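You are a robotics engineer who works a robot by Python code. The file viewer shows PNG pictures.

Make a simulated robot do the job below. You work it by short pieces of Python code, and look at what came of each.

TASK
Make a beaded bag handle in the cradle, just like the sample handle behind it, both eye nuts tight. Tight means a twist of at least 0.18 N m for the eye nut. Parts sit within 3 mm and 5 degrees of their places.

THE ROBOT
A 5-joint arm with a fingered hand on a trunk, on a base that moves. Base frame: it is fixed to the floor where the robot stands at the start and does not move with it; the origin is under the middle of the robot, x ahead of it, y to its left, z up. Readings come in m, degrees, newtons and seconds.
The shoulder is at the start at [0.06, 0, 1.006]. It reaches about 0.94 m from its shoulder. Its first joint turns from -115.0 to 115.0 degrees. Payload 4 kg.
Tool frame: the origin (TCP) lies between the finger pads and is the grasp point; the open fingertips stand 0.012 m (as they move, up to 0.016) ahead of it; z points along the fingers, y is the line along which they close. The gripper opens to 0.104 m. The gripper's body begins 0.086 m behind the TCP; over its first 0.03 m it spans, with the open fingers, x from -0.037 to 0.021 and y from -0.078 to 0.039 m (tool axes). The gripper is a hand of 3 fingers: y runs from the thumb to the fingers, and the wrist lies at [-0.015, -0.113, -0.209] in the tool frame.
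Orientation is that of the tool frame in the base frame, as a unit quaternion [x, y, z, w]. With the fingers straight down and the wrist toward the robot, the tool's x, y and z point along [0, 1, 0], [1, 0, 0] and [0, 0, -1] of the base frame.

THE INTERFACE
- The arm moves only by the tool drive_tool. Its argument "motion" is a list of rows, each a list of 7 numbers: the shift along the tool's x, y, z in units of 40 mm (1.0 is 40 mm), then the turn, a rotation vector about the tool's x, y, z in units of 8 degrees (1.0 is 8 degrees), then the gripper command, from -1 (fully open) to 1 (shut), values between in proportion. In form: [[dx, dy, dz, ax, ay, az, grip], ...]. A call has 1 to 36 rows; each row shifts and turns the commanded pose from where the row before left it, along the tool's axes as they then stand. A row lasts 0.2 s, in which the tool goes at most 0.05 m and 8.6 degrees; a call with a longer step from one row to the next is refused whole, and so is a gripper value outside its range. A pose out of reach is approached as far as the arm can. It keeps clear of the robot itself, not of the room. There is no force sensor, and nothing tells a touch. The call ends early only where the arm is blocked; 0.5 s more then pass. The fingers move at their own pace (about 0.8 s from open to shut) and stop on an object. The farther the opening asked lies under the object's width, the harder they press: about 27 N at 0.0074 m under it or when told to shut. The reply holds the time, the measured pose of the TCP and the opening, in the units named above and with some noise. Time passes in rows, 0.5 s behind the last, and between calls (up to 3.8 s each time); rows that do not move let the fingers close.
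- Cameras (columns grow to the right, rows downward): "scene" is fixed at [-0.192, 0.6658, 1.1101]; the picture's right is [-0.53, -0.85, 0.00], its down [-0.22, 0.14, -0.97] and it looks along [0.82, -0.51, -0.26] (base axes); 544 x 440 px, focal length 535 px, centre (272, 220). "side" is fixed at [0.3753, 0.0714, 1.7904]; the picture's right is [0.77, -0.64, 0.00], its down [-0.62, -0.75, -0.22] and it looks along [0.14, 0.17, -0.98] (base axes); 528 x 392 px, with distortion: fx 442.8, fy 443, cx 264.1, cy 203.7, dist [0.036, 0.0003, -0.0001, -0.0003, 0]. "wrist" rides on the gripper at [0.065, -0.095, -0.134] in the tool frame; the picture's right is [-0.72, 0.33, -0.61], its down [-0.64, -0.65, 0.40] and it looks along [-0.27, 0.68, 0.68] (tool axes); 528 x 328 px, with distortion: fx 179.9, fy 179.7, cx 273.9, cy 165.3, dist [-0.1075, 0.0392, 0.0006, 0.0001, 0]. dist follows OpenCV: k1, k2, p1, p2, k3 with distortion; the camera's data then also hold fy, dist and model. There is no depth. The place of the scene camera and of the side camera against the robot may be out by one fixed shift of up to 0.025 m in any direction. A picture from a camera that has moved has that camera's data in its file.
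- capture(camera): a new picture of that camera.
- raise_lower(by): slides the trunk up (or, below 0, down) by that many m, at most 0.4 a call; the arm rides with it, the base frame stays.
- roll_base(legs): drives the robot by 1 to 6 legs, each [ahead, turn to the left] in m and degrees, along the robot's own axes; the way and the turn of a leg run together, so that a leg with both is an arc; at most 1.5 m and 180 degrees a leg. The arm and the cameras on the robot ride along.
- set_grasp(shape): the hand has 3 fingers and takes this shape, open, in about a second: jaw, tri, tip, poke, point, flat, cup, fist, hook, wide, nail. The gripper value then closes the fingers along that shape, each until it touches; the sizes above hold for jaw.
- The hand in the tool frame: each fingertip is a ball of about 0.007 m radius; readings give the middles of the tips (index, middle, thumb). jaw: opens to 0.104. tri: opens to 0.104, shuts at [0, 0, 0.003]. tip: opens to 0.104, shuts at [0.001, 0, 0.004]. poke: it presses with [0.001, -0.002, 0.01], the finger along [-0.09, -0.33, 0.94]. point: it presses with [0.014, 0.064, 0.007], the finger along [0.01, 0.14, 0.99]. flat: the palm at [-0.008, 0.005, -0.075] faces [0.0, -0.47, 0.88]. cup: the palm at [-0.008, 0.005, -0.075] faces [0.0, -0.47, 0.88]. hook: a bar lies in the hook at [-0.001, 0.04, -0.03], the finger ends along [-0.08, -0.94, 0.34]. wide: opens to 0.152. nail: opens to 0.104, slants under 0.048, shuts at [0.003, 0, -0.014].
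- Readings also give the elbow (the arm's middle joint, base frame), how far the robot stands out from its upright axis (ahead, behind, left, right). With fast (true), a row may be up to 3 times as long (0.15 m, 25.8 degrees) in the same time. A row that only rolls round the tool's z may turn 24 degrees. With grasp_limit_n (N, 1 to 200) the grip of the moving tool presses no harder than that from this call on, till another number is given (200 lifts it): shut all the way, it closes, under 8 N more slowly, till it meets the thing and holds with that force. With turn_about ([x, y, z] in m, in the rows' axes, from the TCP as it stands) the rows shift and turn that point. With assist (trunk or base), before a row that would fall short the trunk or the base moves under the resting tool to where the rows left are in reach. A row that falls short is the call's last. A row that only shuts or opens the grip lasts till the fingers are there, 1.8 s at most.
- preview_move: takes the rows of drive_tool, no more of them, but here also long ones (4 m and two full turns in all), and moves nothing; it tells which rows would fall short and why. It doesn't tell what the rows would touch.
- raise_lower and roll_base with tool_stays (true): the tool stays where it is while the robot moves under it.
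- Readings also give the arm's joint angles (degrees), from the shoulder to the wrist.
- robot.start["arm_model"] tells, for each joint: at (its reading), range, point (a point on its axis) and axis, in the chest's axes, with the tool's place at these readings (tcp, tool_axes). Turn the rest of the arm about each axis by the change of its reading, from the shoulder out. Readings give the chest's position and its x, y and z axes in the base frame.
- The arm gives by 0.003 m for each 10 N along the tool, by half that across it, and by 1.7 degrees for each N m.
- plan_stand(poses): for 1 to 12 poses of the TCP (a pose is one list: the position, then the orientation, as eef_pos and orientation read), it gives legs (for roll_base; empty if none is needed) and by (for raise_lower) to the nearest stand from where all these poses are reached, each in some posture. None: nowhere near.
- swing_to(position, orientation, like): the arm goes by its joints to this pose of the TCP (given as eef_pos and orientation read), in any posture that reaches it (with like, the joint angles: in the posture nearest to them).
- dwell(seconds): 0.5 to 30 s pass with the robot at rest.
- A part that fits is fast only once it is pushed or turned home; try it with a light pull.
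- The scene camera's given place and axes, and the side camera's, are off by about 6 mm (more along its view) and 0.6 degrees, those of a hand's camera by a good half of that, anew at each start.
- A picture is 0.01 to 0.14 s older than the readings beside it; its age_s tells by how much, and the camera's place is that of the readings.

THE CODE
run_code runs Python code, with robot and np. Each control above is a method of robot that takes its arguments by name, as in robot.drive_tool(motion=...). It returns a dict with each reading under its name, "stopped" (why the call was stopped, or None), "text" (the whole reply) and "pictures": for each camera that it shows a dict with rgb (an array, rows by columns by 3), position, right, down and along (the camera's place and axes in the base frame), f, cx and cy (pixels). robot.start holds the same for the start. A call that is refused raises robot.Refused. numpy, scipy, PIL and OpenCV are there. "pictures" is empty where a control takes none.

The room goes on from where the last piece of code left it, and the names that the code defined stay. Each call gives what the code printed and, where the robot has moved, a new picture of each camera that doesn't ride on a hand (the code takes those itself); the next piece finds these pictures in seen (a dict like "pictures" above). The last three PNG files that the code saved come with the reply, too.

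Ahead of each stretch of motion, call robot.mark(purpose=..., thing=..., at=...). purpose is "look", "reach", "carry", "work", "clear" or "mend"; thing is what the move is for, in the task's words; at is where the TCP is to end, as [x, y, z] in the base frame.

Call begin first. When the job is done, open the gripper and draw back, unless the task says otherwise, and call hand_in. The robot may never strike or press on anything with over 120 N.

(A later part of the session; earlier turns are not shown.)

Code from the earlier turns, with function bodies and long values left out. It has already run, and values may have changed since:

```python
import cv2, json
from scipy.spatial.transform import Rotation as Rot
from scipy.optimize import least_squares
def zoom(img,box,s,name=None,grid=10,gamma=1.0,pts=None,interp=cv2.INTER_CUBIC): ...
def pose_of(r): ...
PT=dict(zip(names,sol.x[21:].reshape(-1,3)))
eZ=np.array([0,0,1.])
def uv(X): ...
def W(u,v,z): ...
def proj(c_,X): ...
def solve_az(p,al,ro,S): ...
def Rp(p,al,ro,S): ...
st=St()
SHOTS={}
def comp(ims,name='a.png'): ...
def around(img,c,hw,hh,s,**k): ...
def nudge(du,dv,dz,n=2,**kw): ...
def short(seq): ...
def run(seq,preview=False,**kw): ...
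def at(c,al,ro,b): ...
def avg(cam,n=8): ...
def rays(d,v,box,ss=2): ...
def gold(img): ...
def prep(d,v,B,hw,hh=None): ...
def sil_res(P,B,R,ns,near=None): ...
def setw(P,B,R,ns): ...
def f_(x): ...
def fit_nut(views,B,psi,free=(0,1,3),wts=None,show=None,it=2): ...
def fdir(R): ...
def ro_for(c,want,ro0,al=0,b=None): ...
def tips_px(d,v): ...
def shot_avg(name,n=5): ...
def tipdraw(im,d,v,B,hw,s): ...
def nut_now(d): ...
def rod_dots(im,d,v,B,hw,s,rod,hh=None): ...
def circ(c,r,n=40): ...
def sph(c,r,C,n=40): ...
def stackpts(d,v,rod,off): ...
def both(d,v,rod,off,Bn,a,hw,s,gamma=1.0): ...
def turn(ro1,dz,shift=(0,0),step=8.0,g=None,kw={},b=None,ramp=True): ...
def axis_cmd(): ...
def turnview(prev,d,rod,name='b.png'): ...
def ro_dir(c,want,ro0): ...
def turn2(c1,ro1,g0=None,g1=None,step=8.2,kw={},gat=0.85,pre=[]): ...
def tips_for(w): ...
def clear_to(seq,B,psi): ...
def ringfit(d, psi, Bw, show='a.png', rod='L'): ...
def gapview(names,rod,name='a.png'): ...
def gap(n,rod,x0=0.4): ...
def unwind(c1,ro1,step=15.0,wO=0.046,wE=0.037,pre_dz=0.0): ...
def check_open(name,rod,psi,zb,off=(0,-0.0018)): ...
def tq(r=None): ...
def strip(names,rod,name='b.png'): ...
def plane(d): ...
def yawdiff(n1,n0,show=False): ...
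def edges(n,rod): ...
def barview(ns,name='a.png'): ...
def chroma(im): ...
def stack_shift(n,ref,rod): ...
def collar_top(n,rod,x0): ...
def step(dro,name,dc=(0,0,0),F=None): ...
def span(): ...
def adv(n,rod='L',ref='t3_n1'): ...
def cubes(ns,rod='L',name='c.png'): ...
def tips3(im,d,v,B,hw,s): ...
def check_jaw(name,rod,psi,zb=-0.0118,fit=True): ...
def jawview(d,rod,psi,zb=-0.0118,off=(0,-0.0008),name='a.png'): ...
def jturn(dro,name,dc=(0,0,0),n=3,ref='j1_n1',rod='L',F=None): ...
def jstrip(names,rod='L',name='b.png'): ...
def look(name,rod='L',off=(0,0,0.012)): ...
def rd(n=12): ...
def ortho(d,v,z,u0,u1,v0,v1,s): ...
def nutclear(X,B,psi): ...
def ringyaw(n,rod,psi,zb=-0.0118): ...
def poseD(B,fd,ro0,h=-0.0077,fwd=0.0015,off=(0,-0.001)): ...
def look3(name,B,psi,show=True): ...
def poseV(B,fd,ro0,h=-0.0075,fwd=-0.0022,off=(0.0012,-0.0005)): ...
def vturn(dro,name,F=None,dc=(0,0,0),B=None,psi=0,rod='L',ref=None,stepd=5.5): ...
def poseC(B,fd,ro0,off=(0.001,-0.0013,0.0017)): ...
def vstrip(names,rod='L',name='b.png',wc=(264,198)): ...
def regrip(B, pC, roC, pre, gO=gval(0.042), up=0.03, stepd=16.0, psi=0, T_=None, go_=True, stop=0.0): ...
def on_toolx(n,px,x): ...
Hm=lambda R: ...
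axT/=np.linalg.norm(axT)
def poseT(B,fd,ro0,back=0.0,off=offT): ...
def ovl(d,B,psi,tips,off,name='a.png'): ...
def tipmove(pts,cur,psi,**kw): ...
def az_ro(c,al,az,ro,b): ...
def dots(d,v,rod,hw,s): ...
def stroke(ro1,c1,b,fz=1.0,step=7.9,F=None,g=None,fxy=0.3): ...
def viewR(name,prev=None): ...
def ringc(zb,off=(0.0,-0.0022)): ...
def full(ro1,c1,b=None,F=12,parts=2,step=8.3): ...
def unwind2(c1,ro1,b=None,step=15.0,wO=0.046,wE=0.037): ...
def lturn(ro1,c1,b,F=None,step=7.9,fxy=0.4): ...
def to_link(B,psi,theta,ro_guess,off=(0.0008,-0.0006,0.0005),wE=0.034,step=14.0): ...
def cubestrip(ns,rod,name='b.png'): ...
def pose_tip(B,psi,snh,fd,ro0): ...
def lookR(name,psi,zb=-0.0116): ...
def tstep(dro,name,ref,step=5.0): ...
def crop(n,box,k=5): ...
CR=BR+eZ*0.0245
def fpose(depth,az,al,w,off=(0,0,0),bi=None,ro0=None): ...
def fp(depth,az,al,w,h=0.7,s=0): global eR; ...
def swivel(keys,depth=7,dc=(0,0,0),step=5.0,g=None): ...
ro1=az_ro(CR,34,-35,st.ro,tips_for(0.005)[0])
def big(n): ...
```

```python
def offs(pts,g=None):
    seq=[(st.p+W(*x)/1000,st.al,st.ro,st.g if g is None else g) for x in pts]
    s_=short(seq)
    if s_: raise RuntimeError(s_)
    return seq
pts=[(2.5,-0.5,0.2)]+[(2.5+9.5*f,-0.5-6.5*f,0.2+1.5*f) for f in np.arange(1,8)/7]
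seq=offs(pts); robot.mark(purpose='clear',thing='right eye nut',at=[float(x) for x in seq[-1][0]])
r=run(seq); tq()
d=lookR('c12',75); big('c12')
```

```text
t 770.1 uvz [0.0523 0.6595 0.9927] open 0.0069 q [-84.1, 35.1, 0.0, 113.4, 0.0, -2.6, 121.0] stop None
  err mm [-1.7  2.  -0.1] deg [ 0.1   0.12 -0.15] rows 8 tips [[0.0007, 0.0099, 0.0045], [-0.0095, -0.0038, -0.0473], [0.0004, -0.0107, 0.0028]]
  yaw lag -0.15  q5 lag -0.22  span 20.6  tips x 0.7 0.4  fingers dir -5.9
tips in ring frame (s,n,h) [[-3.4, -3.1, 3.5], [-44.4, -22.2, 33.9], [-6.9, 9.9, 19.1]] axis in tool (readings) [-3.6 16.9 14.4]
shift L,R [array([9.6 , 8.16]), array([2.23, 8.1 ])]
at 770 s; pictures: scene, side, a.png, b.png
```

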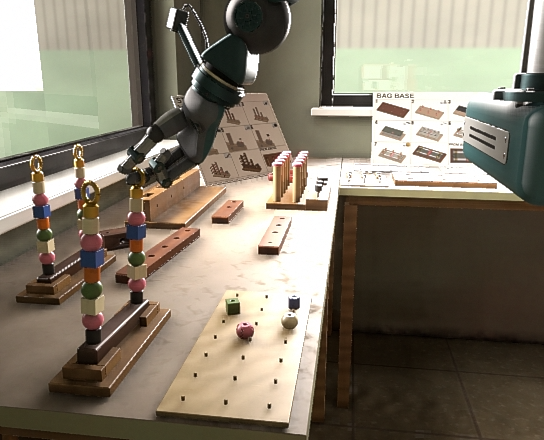

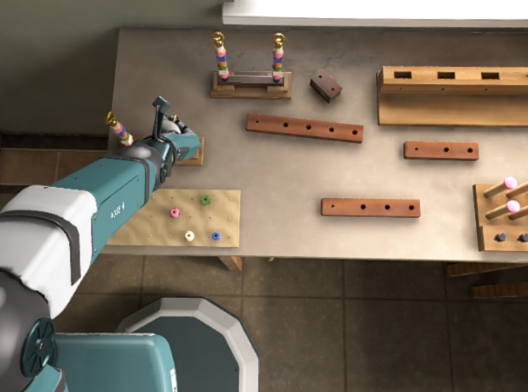

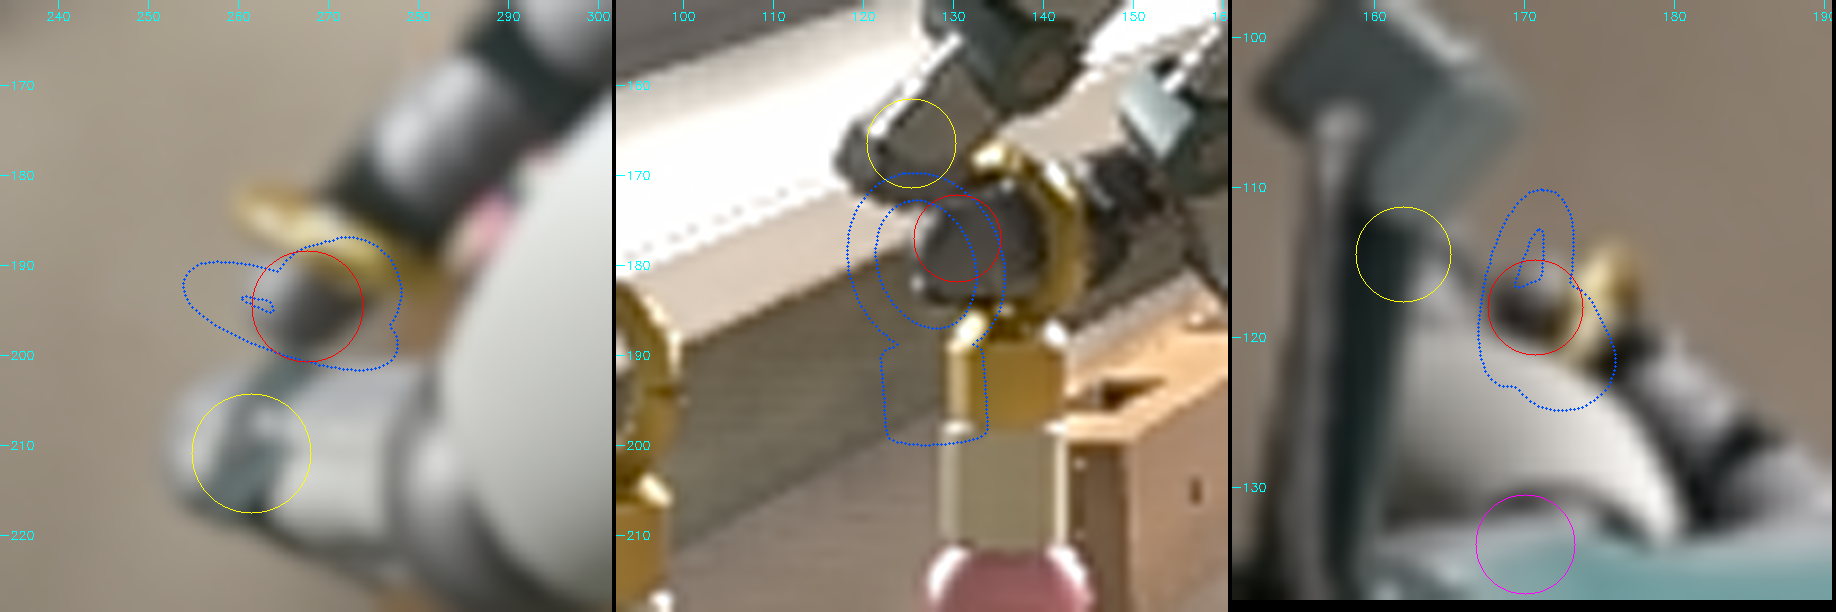

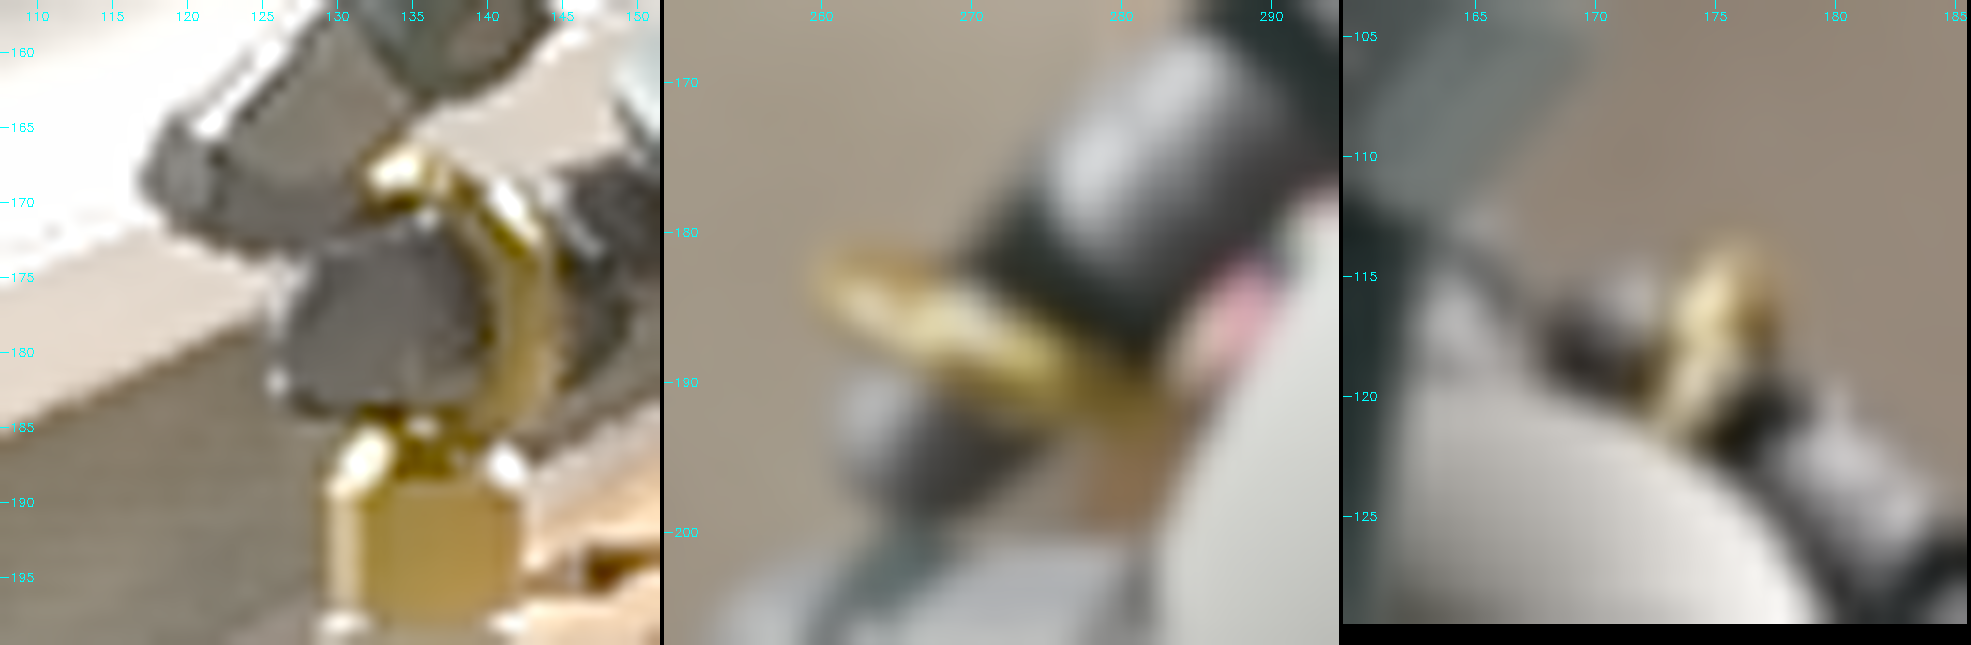

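```python
pts=[(-3,0,0),(-6,-0.8,-0.3),(-9,-2.3,-0.7),(-11.3,-4.3,-1.1),(-12.3,-6.5,-1.4),(-12.3,-8.7,-1.5),(-12.3,-10.3,-1.6),(-12.3,-11,-1.6)]
seq=offs(pts); robot.mark(purpose='mend',thing='right eye nut (ring caught on finger)',at=[float(x) for x in seq[-1][0]])
r=run(seq); tq()
def big2(n,ref='c11'):
    s=SHOTS[n]; sc=(s['scene']+2*avg('scene',8))/3; wr=(s['wrist']+2*avg('wrist',8))/3; sd=(s['side']+2*avg('side',8))/3
    c=st.p+st.R@np.array([0,0.013,-0.002])
    comp([around(sc,proj('scene',c)[0],24,24,13,gamma=0.5),zoom(wr,(250,165,295,208),14,grid=10,gamma=0.7),around(sd,proj('side',c)[0],14,14,22,gamma=0.7)],'b.png')
    barview([ref,n],'a.png')
d=shot_avg('c13',6); big2('c13')
```

```text
t 772.2 uvz [0.042  0.6498 0.9911] open 0.0042 q [-85.2, 34.2, 0.0, 115.7, 0.0, -4.0, 120.9] stop None
  err mm [ 0.4  3.2 -0.1] deg [ 0.18  0.07 -0.07] rows 8 tips [[0.0009, 0.0099, 0.0056], [-0.0095, -0.0038, -0.0473], [0.0004, -0.0107, 0.0028]]
  yaw lag -0.07  q5 lag -0.12  span 20.6  tips x 0.9 0.4  fingers dir -4.8
at 772 s; pictures: scene, side, b.png, a.png
```

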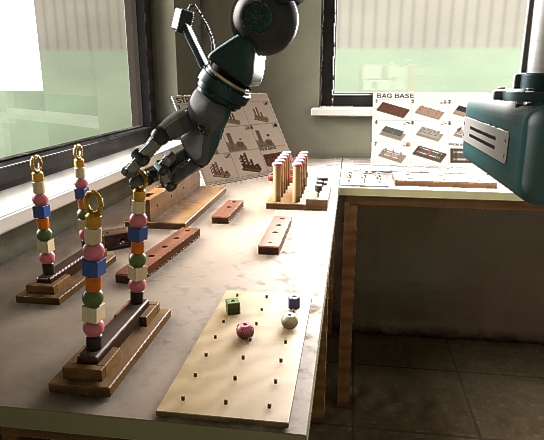

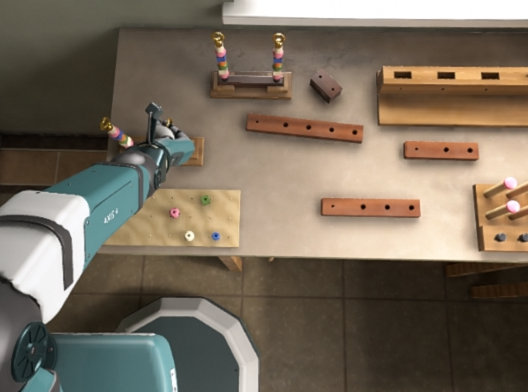

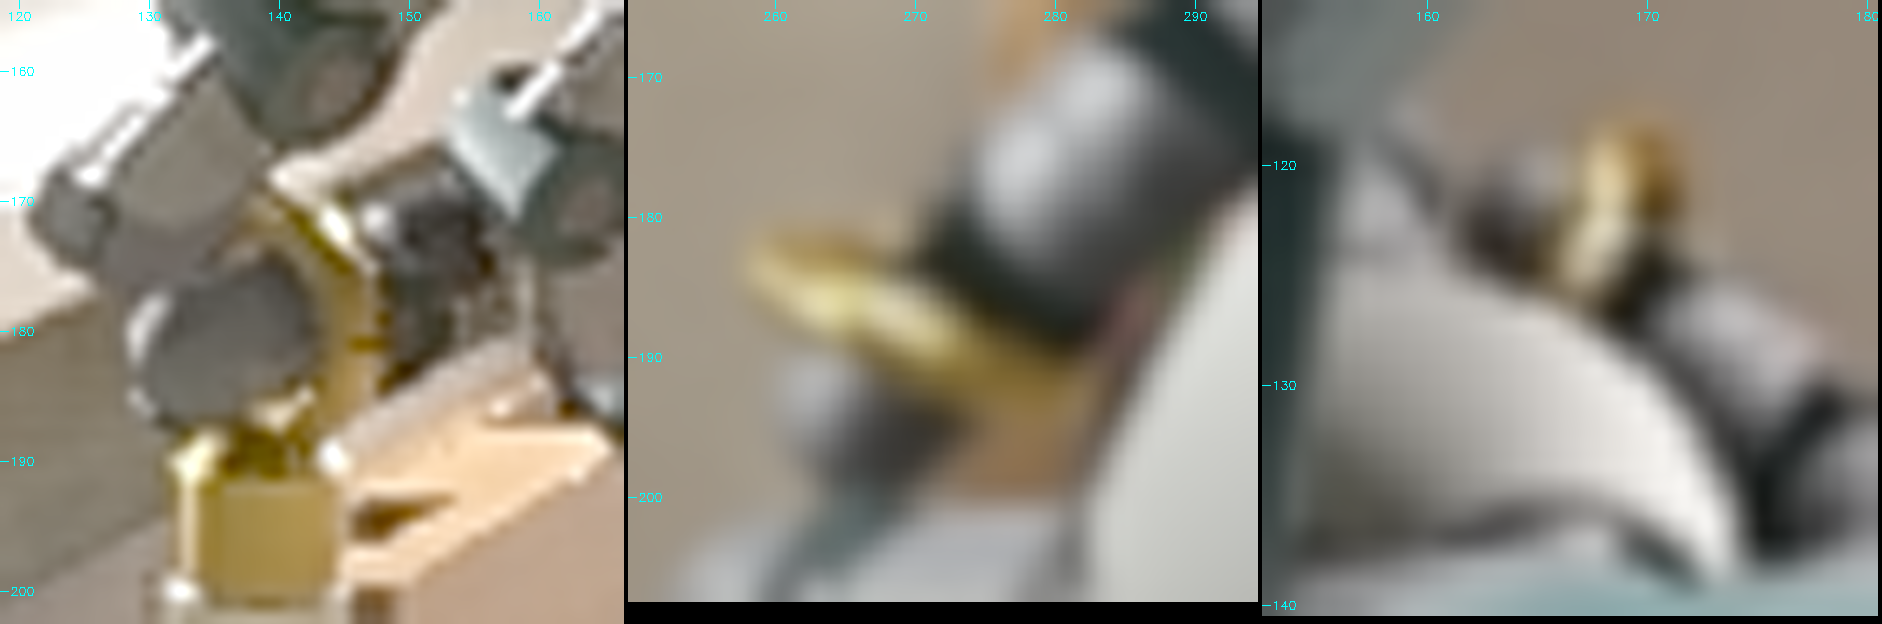

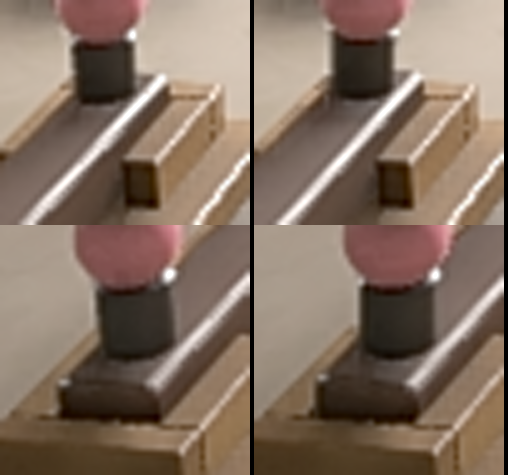

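```python
def nutpos(n):
    # gold collar/cream barrel of both rods in the scene picture, relative to rodR
    out=[]
    for rod in 'LR':
        c=proj('scene',PT[rod+'t']-eZ*0.032)[0]; x,y=int(round(c[0])),int(round(c[1]))
        A=chroma(SHOTS['rodR']['scene'].astype(np.float32)); B=chroma(SHOTS[n]['scene'].astype(np.float32))
        hw=9 if rod=='L' else 8
        T=A[y-2:y+30,x-hw:x+hw+1].astype(np.float32); S_=B[y-14:y+38,x-hw-12:x+hw+34].astype(np.float32)
        k=4; T=cv2.resize(T,None,fx=k,fy=k,interpolation=cv2.INTER_CUBIC); S_=cv2.resize(S_,None,fx=k,fy=k,interpolation=cv2.INTER_CUBIC)
        m=cv2.matchTemplate(S_,T,cv2.TM_SQDIFF); j,i=np.unravel_index(m.argmin(),m.shape); out.append((i/k-12,j/k-12))
    return out
r=nudge(0,-4,-0.2,n=3); tq()
d=shot_avg('c14',6); big2('c14')
for n in('c11','c12','c13','c14'): print(n,nutpos(n),np.round(uv(pose_of(SHOTS[n]['r'])[0]),4))
```

```text
t 773.2 uvz [0.0416 0.6468 0.9917] open 0.0061 q [-85.1, 33.8, 0.0, 116.3, 0.0, -4.5, 120.9] stop None
  err mm [-0.   4.2  0.7] deg [0.26 0.03 0.08] rows 3 tips [[0.0003, 0.0101, 0.0041], [-0.0095, -0.0038, -0.0473], [0.0004, -0.0107, 0.0028]]
  yaw lag 0.08  q5 lag -0.12  span 20.8  tips x 0.3 0.4  fingers dir -4.8
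c11 [(np.float64(0.25), np.float64(0.0)), (np.float64(0.5), np.float64(0.25))] [0.0419 0.6649 0.9915]
c12 [(np.float64(7.5), np.float64(-9.25)), (np.float64(5.75), np.float64(-2.0))] [0.0539 0.6579 0.9932]
c13 [(np.float64(9.25), np.float64(0.5)), (np.float64(7.25), np.float64(0.0))] [0.0416 0.6469 0.9916]
c14 [(np.float64(10.0), np.float64(0.75)), (np.float64(7.75), np.float64(0.0))] [0.0416 0.6429 0.9914]
at 773 s; pictures: scene, side, b.png, a.png
```

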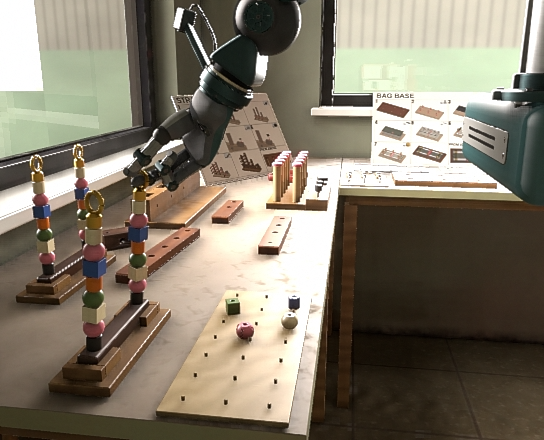

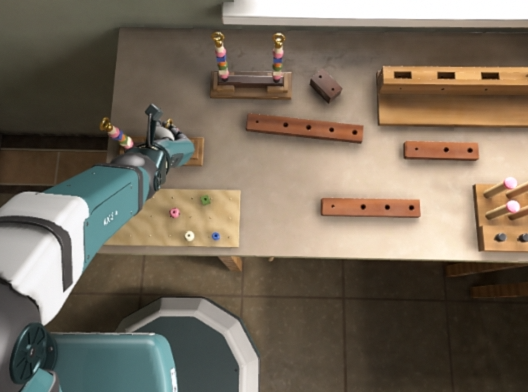

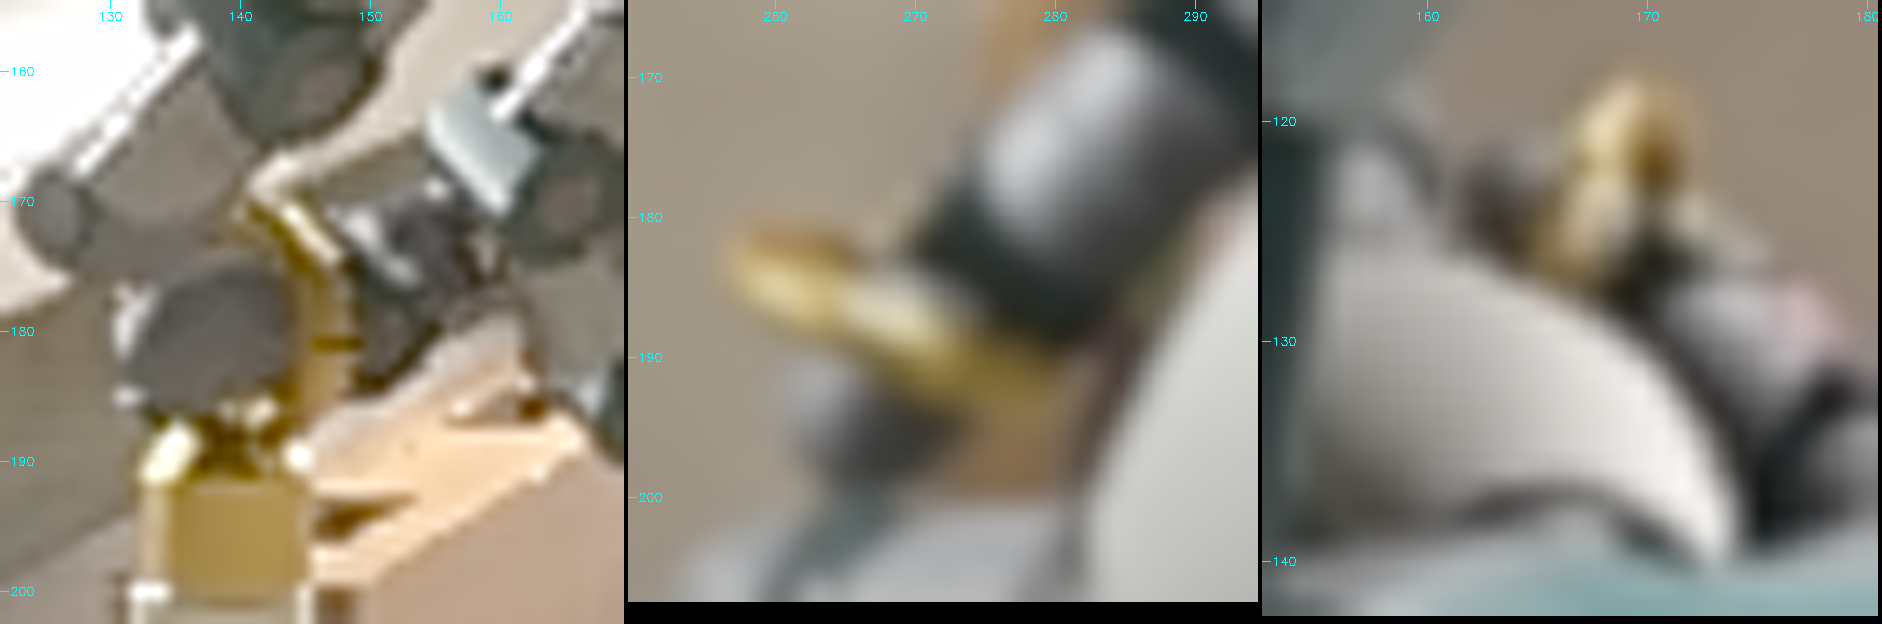

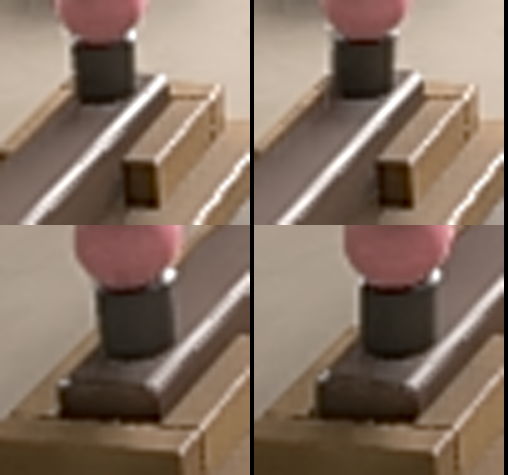

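```python
pts=[(2.5,0,0.1)]+[(2.5+8.0*f,-4.0*f,0.1+1.2*f) for f in np.arange(1,8)/7]
seq=offs(pts); robot.mark(purpose='clear',thing='right eye nut',at=[float(x) for x in seq[-1][0]])
r=run(seq); tq()
d=shot_avg('c15',6); big2('c15')
for n in('c14','c15'): print(n,nutpos(n))
```

```text
t 775.2 uvz [0.0532 0.6412 0.9927] open 0.0058 q [-84.0, 33.2, 0.0, 117.5, 0.0, -5.0, 121.0] stop None
  err mm [1.  2.6 0.4] deg [ 0.35  0.07 -0.48] rows 8 tips [[0.0003, 0.0101, 0.0041], [-0.0095, -0.0038, -0.0473], [0.0004, -0.0107, 0.0028]]
  yaw lag -0.48  q5 lag -0.22  span 20.8  tips x 0.3 0.4  fingers dir -5.9
c14 [(np.float64(10.0), np.float64(0.75)), (np.float64(7.75), np.float64(0.0))]
c15 [(np.float64(9.5), np.float64(0.5)), (np.float64(7.25), np.float64(0.0))]
at 775 s; pictures: scene, side, b.png, a.png
```

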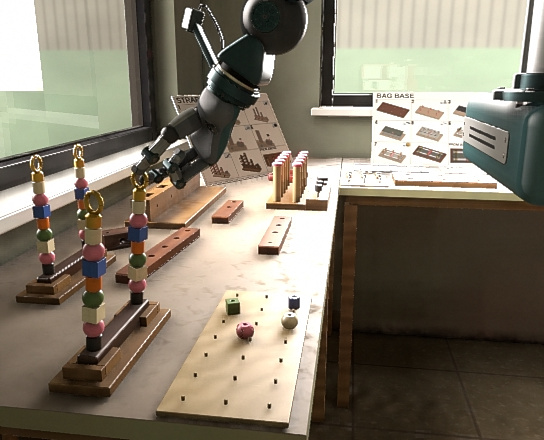

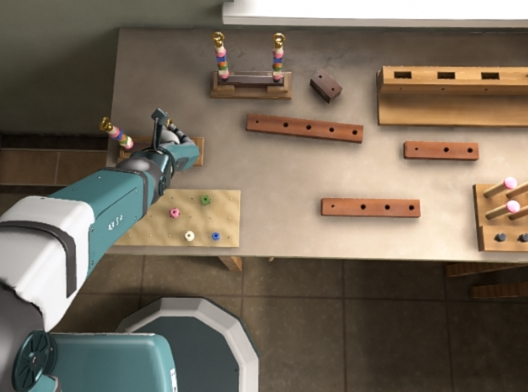

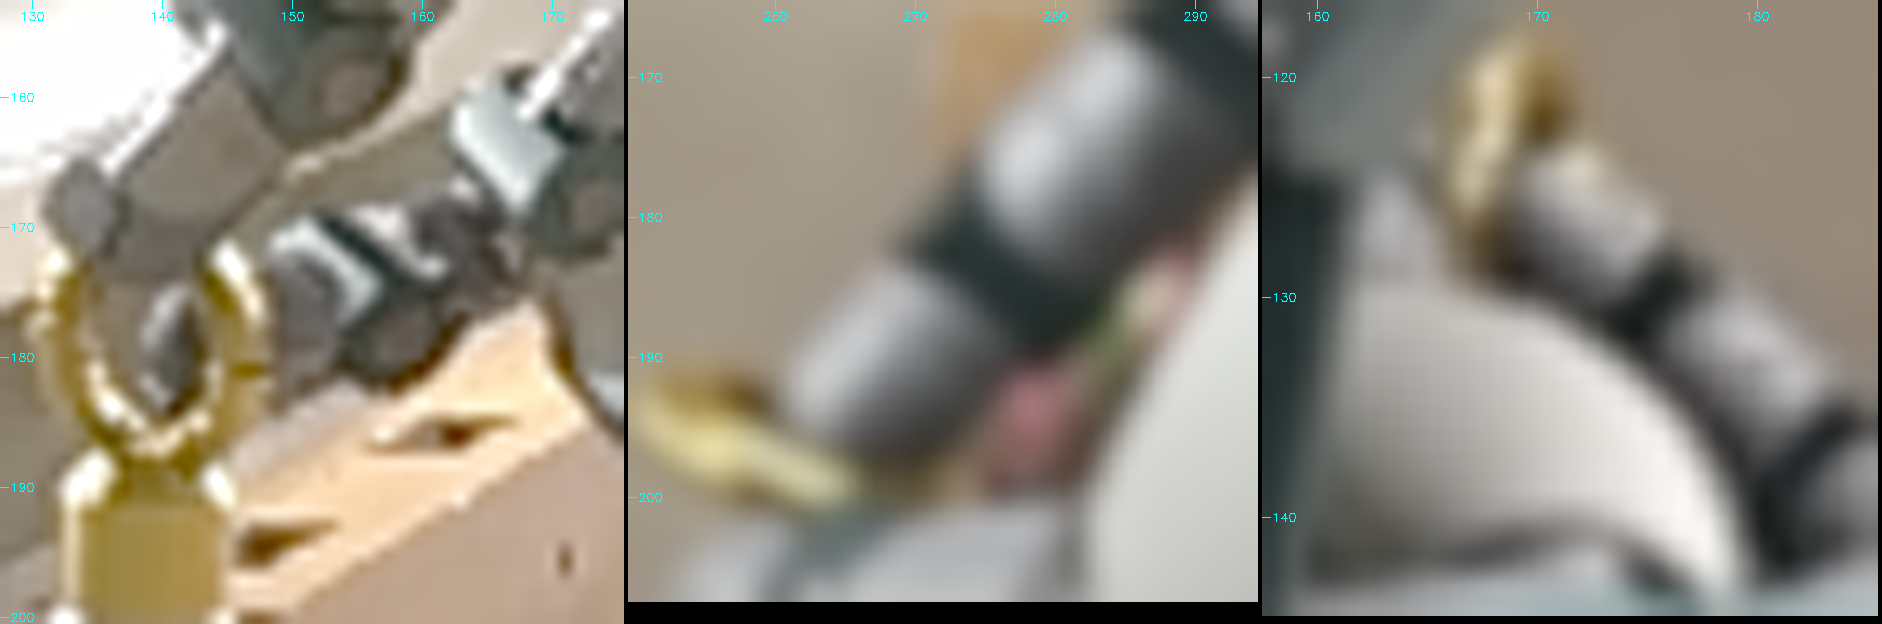

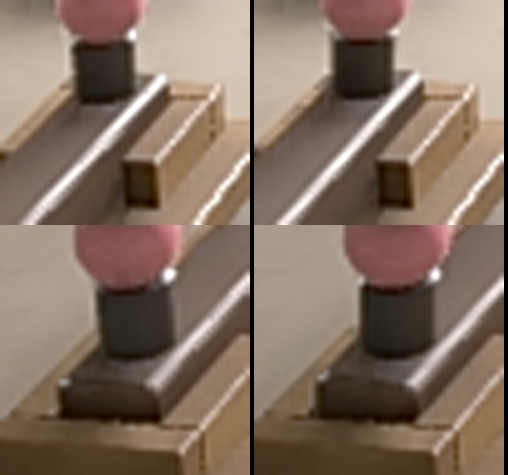

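```python
pts=[(0.3,2,0),(0.5,5,0),(0.6,9,0),(0.7,13,0),(0.8,16,0),(0.9,18,0),(1.0,19,0)]
seq=offs(pts); robot.mark(purpose='mend',thing='handle (stand it upright in the cradle)',at=[float(x) for x in seq[-1][0]])
r=run(seq); tq()
d=shot_avg('c16',6); big2('c16','rodR')
for n in('c11','c16'): print(n,nutpos(n),[np.round(stack_shift(n,'rodR',r_),2) for r_ in 'LR'])
```

```text
t 777.0 uvz [0.0531 0.6596 0.9923] open 0.0049 q [-84.1, 35.1, 0.0, 113.5, 0.0, -3.0, 121.1] stop None
  err mm [-0.  2. -0.] deg [ 0.29  0.16 -0.24] rows 7 tips [[0.0003, 0.0101, 0.0041], [-0.0095, -0.0038, -0.0473], [0.0004, -0.0107, 0.0028]]
  yaw lag -0.24  q5 lag -0.32  span 20.8  tips x 0.3 0.4  fingers dir -5.8
c11 [(np.float64(0.25), np.float64(0.0)), (np.float64(0.5), np.float64(0.25))] [array([-0.05,  0.28]), array([-0.49,  0.86])]
c16 [(np.float64(-0.75), np.float64(0.25)), (np.float64(-0.25), np.float64(0.5))] [array([-0.22, -0.75]), array([-0.62, -0.17])]
at 777 s; pictures: scene, side, b.png, a.png
```

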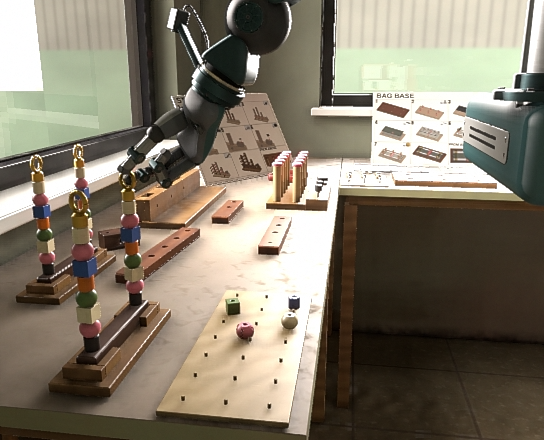

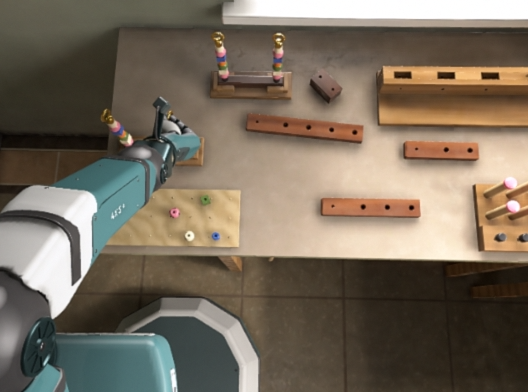

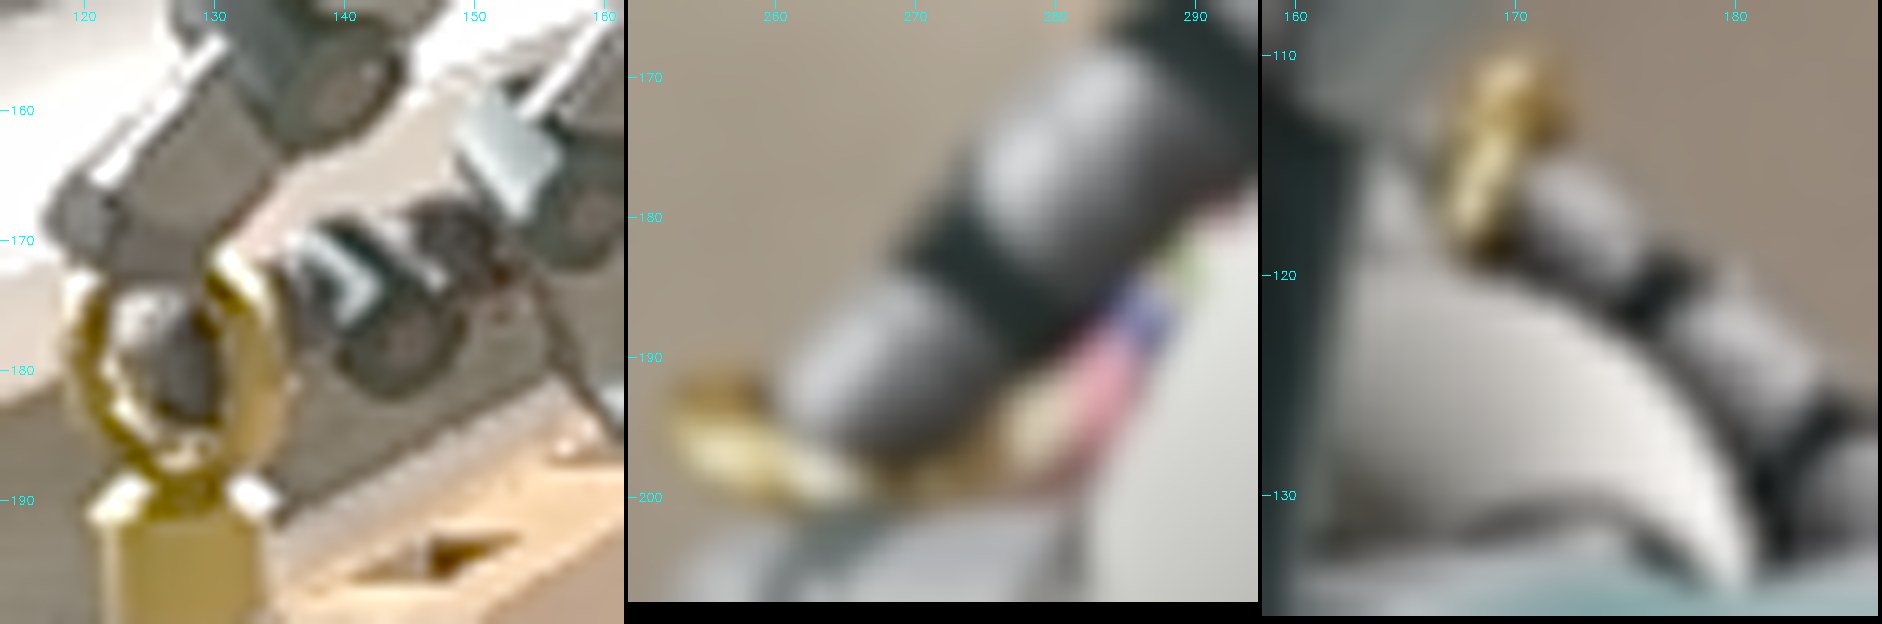

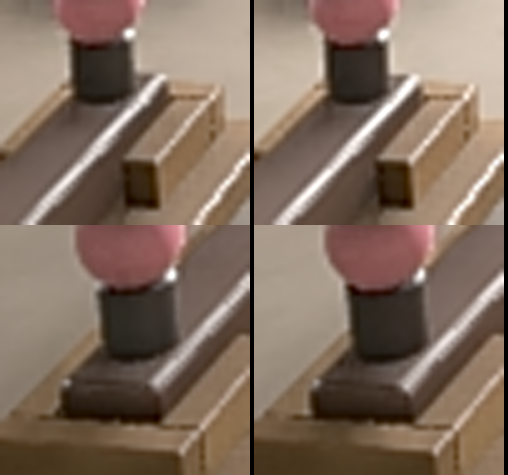

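```python
def lagrow(n):
    s=SHOTS[n]; r=s['r']; p,R=s['cmd']; pm,Rm=pose_of(r); e=np.degrees(Rot.from_matrix(Rm@R.T).as_rotvec())
    q=r['joint angles']; t=np.array(r['fingertips'])*1000
    # commanded roll from R and p
    best=least_squares(lambda x: Rot.from_matrix(Rp(p,x[0],x[1],st.S)@R.T).as_rotvec(),[0,q[6]]).x
    az=solve_az(p,best[0],best[1],st.S)
    return '%-7s t%6.1f al %4.1f ro %6.1f yawlag %5.2f q5lag %5.2f  q1lag %5.2f  err %s idx %s th %s'%(n,r['t'],best[0],best[1],e[2],best[1]-q[6],q[0]-az,np.round(uv(pm-p)*1000,1),t[0].round(1).tolist(),t[2].round(1).tolist())
for n in list(SHOTS.keys()):
    if n[0] in 'cde' and n.endswith('_n1') or n in ['e%d'%i for i in range(7)]+['f0','f1','f2']+['a%d'%i for i in range(1,22)]+['b%d'%i for i in range(17)]:
        try: print(lagrow(n))
        except Exception as e: print(n,e)
```

```text
q1lag -150.47  err [-0.   0.3  0.4] idx [2.0, 3.8, 1.6] th [-3.1, -8.9, 1.7]
c6_n1   t 544.0 al -0.0 ro  142.5 yawlag  0.00 q5lag -0.01  q1lag -153.21  err [-0.   0.3  0.4] idx [2.8, 3.7, 1.7] th [-2.1, -10.0, 2.0]
c7_n1   t 545.7 al -0.0 ro  168.5 yawlag  0.00 q5lag  0.29  q1lag -156.06  err [-0.   0.3  0.4] idx [5.9, 2.2, 2.5] th [11.9, -1.1, -1.5]
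d0_n1   t 551.6 al  0.0 ro  -64.7 yawlag -0.00 q5lag  0.28  q1lag -159.48  err [-0.   0.3  0.4] idx [0.3, 28.4, 3.6] th [-0.4, -28.7, 3.7]
d1_n1   t 562.6 al  0.0 ro  -64.7 yawlag -0.00 q5lag  0.28  q1lag -159.58  err [-0.   0.3  0.4] idx [1.1, 14.1, 3.5] th [1.1, -15.3, 1.9]
d2_n1   t 577.9 al  0.0 ro  -64.7 yawlag  0.00 q5lag  0.28  q1lag -159.47  err [-0.   0.3  0.4] idx [-0.2, 21.1, 4.1] th [-0.7, -20.6, 3.8]
d3_n1   t 579.4 al  0.0 ro  -64.7 yawlag  0.00 q5lag -0.12  q1lag -159.21  err [-0.   0.3  0.4] idx [-0.4, 18.7, 5.6] th [-0.1, -10.1, 3.1]
d4_n1   t 580.7 al  0.0 ro  -64.7 yawlag  0.00 q5lag  0.28  q1lag -159.52  err [-0.   0.3  0.4] idx [0.1, 14.2, 3.5] th [0.0, -15.7, 2.2]
d5_n1   t 582.2 al  0.0 ro  -64.7 yawlag  0.00 q5lag  0.28  q1lag -159.56  err [-0.   0.3  0.4] idx [0.6, 10.9, 2.8] th [-0.5, -13.0, 2.5]
d6_n1   t 583.3 al -0.0 ro  -52.7 yawlag -0.00 q5lag  0.48  q1lag -158.18  err [-0.   0.3  0.4] idx [1.9, 10.0, 3.6] th [-3.1, -11.6, 1.8]
d7_n1   t 586.2 al  0.0 ro  -47.6 yawlag -0.00 q5lag  0.13  q1lag -157.73  err [-0.   0.3  0.4] idx [-0.9, 24.1, 4.0] th [-0.1, -24.1, 3.1]
e0      t 586.2 al  0.0 ro  -47.6 yawlag -0.00 q5lag  0.13  q1lag -157.73  err [-0.   0.3  0.4] idx [-0.9, 24.1, 4.0] th [-0.1, -24.1, 3.1]
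e1      t 588.3 al  0.0 ro  -47.6 yawlag -0.00 q5lag  0.13  q1lag -157.73  err [-0.   0.3  0.4] idx [1.3, 9.0, 1.9] th [-0.2, -10.2, 2.3]
e2      t 589.7 al  0.0 ro  -29.6 yawlag -0.00 q5lag  0.23  q1lag -156.15  err [-0.   0.3  0.4] idx [1.3, 7.4, 1.5] th [-0.9, -9.2, 2.0]
e3      t 590.8 al -0.0 ro  -23.6 yawlag -0.00 q5lag  0.33  q1lag -155.35  err [-0.   0.3  0.4] idx [1.9, 5.9, 1.7] th [-1.4, -7.8, 2.2]
e4      t 591.9 al  0.0 ro  -16.6 yawlag  0.00 q5lag  0.43  q1lag -154.50  err [-0.   0.3  0.4] idx [2.2, 5.1, 1.5] th [-3.0, -9.2, 2.0]
e5      t 593.0 al  0.0 ro  -10.6 yawlag -0.00 q5lag  0.13  q1lag -153.73  err [-0.   0.3  0.4] idx [4.0, -6.4, -2.6] th [12.3, 11.0, -6.0]
e6      t 594.8 al -0.0 ro  -26.6 yawlag  0.00 q5lag  0.03  q1lag -155.94  err [-0.   0.3  0.4] idx [0.0, 32.1, 3.5] th [-0.1, -25.7, 2.8]
f0      t 598.1 al  0.0 ro  -75.0 yawlag -0.00 q5lag  0.12  q1lag -161.02  err [-0.   0.3  0.4] idx [1.6, 8.1, 3.1] th [-0.2, -10.8, 3.2]
f1      t 600.2 al -0.0 ro  -76.4 yawlag  0.00 q5lag  0.01  q1lag -158.51  err [-0.   0.3  0.4] idx [0.5, 13.3, 3.6] th [-0.2, -16.6, 3.4]
f2      t 601.9 al  0.0 ro  -74.8 yawlag  0.00 q5lag  0.10  q1lag -161.30  err [-0.   0.3  0.4] idx [0.2, 15.4, 3.7] th [-0.2, -16.6, 3.4]
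a1      t 641.0 al -0.0 ro  -70.0 yawlag  0.00 q5lag  0.10  q1lag -137.44  err [0.  0.3 0.4] idx [1.4, 8.9, 2.2] th [0.0, -9.2, 0.0]
a2      t 644.7 al  0.0 ro  -92.0 yawlag  0.00 q5lag  0.02  q1lag -138.92  err [0.  0.3 0.4] idx [0.5, 30.1, 3.2] th [-0.5, -30.7, 3.1]
a3      t 646.1 al  0.0 ro -121.9 yawlag  0.00 q5lag  0.14  q1lag -139.14  err [0.  0.3 0.4] idx [0.1, 24.2, 3.7] th [0.4, -26.7, 3.5]
a4      t 647.4 al -0.0 ro -121.9 yawlag  0.00 q5lag  0.04  q1lag -139.14  err [0.  0.3 0.4] idx [-0.3, 15.9, 4.5] th [-0.6, -19.4, 2.7]
a5      t 656.2 al  0.0 ro  169.0 yawlag -0.00 q5lag -0.30  q1lag -133.12  err [0.  0.3 0.4] idx [-0.2, 13.1, 4.1] th [-0.2, -17.2, 3.0]
a6      t 662.9 al  0.0 ro -170.0 yawlag -0.00 q5lag  0.00  q1lag -135.69  err [0.  0.3 0.4] idx [-0.3, 24.0, 2.8] th [-0.6, -24.8, 2.7]
a7      t 674.3 al  0.0 ro  169.0 yawlag  0.00 q5lag -0.10  q1lag -133.22  err [0.  0.3 0.4] idx [0.0, 14.8, 2.9] th [0.8, -15.3, 3.5]
a8      t 681.0 al  0.0 ro -170.0 yawlag -0.00 q5lag -0.20  q1lag -135.79  err [0.  0.3 0.4] idx [-0.4, 24.6, 4.5] th [-0.2, -24.2, 2.7]
a9      t 681.5 al  0.0 ro -170.0 yawlag -0.00 q5lag -0.20  q1lag -135.53  err [0.  0.3 0.4] idx [-0.1, 25.9, 3.5] th [0.4, -26.2, 3.2]
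a10     t 688.1 al -0.0 ro    4.4 yawlag  0.00 q5lag -0.20  q1lag -128.53  err [0.  0.3 0.4] idx [2.3, 5.1, 1.5] th [-0.4, -10.9, 1.7]
a11     t 690.1 al -0.0 ro   55.0 yawlag  0.00 q5lag -0.20  q1lag -125.25  err [0.  0.3 0.4] idx [2.6, 5.6, 2.9] th [1.0, -11.1, 1.7]
a12     t 693.9 al  0.0 ro  169.0 yawlag  0.00 q5lag -0.10  q1lag -132.98  err [0.  0.3 0.4] idx [1.7, 5.2, 1.6] th [1.3, -9.8, 2.5]
a13     t 698.4 al -0.0 ro  -34.9 yawlag -0.00 q5lag -0.16  q1lag -133.24  err [0.  0.3 0.4] idx [0.4, 24.4, 3.5] th [0.1, -24.9, 2.5]
a14     t 700.5 al  0.0 ro  -34.9 yawlag -0.00 q5lag -0.26  q1lag -133.24  err [0.  0.3 0.4] idx [1.3, 7.3, 3.1] th [-0.2, -11.2, 1.7]
a15     t 703.6 al -0.0 ro   50.0 yawlag -0.00 q5lag -0.10  q1lag -125.41  err [0.  0.3 0.4] idx [0.8, 6.2, 3.8] th [1.1, -10.2, 1.8]
a16     t 706.1 al -0.0 ro  110.0 yawlag -0.00 q5lag -0.10  q1lag -126.83  err [0.  0.3 0.4] idx [4.2, 2.0, 4.8] th [-0.9, -4.6, 1.6]
a17     t 711.2 al  0.0 ro -103.9 yawlag -0.00 q5lag -0.08  q1lag -139.23  err [0.  0.3 0.4] idx [0.1, 25.0, 4.4] th [0.1, -26.1, 3.1]
a18     t 713.1 al  0.0 ro -103.9 yawlag  0.00 q5lag -0.28  q1lag -139.31  err [0.  0.3 0.4] idx [-1.1, 14.0, 4.4] th [-0.3, -20.2, 3.0]
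a19     t 717.3 al -0.0 ro   26.0 yawlag -0.00 q5lag -0.10  q1lag -126.13  err [0.  0.3 0.4] idx [0.5, 12.6, 4.1] th [-0.1, -17.7, 2.4]
a20     t 719.1 al  0.0 ro   74.0 yawlag  0.00 q5lag -0.10  q1lag -124.05  err [0.  0.3 0.4] idx [0.5, 12.6, 4.1] th [-0.1, -17.7, 2.4]
a21     t 721.2 al -0.0 ro  129.0 yawlag -0.00 q5lag -0.10  q1lag -127.76  err [0.  0.3 0.4] idx [0.5, 12.6, 4.1] th [-0.1, -17.7, 2.4]
b0      t 726.7 al  0.0 ro  -91.5 yawlag  0.00 q5lag -0.22  q1lag -139.98  err [0.  0.3 0.4] idx [1.0, 11.3, 3.6] th [1.0, -13.5, 2.6]
b1      t 727.8 al -0.0 ro  -91.5 yawlag -0.00 q5lag -0.02  q1lag -138.36  err [0.  0.3 0.4] idx [1.0, 12.5, 4.2] th [-0.3, -12.6, 3.1]
b2      t 728.9 al  0.0 ro  -91.5 yawlag -0.00 q5lag -0.32  q1lag -137.08  err [0.  0.3 0.4] idx [0.8, 10.9, 4.4] th [-0.3, -12.6, 3.1]
b3      t 730.2 al  0.0 ro  -91.5 yawlag -0.00 q5lag -0.32  q1lag -136.98  err [0.  0.3 0.4] idx [0.3, 9.5, 3.6] th [-0.3, -12.6, 3.1]
b4      t 731.4 al  0.0 ro  -91.5 yawlag -0.00 q5lag -0.32  q1lag -136.98  err [0.  0.3 0.4] idx [-0.5, 14.4, 3.9] th [-0.3, -12.6, 3.1]
b5      t 732.7 al -0.0 ro  -91.5 yawlag  0.00 q5lag -0.42  q1lag -138.15  err [0.  0.3 0.4] idx [2.6, 0.1, -0.7] th [-6.5, 2.7, -1.7]
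b6      t 734.7 al  0.0 ro  -61.5 yawlag -0.00 q5lag -0.22  q1lag -134.47  err [0.  0.3 0.4] idx [2.8, -0.6, 0.7] th [-5.8, 1.5, -0.5]
b7      t 737.3 al  0.0 ro   -6.5 yawlag -0.00 q5lag -0.02  q1lag -129.05  err [0.  0.3 0.4] idx [4.3, -2.6, -0.3] th [-2.8, 3.1, -1.0]
b8      t 739.7 al  0.0 ro   23.5 yawlag  0.00 q5lag -0.02  q1lag -126.56  err [0.  0.3 0.4] idx [3.5, -4.8, -0.9] th [-4.6, 6.3, -2.0]
b9      t 741.7 al -0.0 ro   51.5 yawlag  0.00 q5lag -0.02  q1lag -125.54  err [0.  0.3 0.4] idx [3.5, -4.8, -0.9] th [-4.6, 6.3, -2.0]
b10     t 743.6 al -0.0 ro   76.5 yawlag  0.00 q5lag  0.18  q1lag -126.02  err [0.  0.3 0.4] idx [3.5, -4.8, -0.9] th [-4.6, 6.3, -2.0]
b11     t 745.4 al -0.0 ro   91.5 yawlag  0.00 q5lag  0.18  q1lag -126.82  err [0.  0.3 0.4] idx [3.5, -4.8, -0.9] th [-4.6, 6.3, -2.0]
b12     t 747.0 al  0.0 ro  107.5 yawlag -0.00 q5lag  0.38  q1lag -128.10  err [0.  0.3 0.4] idx [3.5, -4.8, -0.9] th [-4.6, 6.3, -2.0]
b13     t 748.5 al -0.0 ro  121.5 yawlag -0.00 q5lag  0.28  q1lag -129.59  err [0.  0.3 0.4] idx [3.5, -4.8, -0.9] th [-4.6, 6.3, -2.0]
b14     t 749.9 al  0.0 ro  132.5 yawlag -0.00 q5lag  0.18  q1lag -130.66  err [0.  0.3 0.4] idx [2.5, -5.0, 0.6] th [-4.6, 6.3, -2.0]
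b15     t 751.4 al -0.0 ro  143.5 yawlag -0.00 q5lag  0.38  q1lag -131.74  err [0.  0.3 0.4] idx [2.5, -5.0, 0.6] th [-4.6, 6.3, -2.0]
b16     t 752.9 al  0.0 ro  154.5 yawlag -0.00 q5lag  0.18  q1lag -133.03  err [0.  0.3 0.4] idx [2.5, -5.0, 0.6] th [-6.4, 4.5, -1.1]
at 777 s; pictures: none, as the robot has not moved
```

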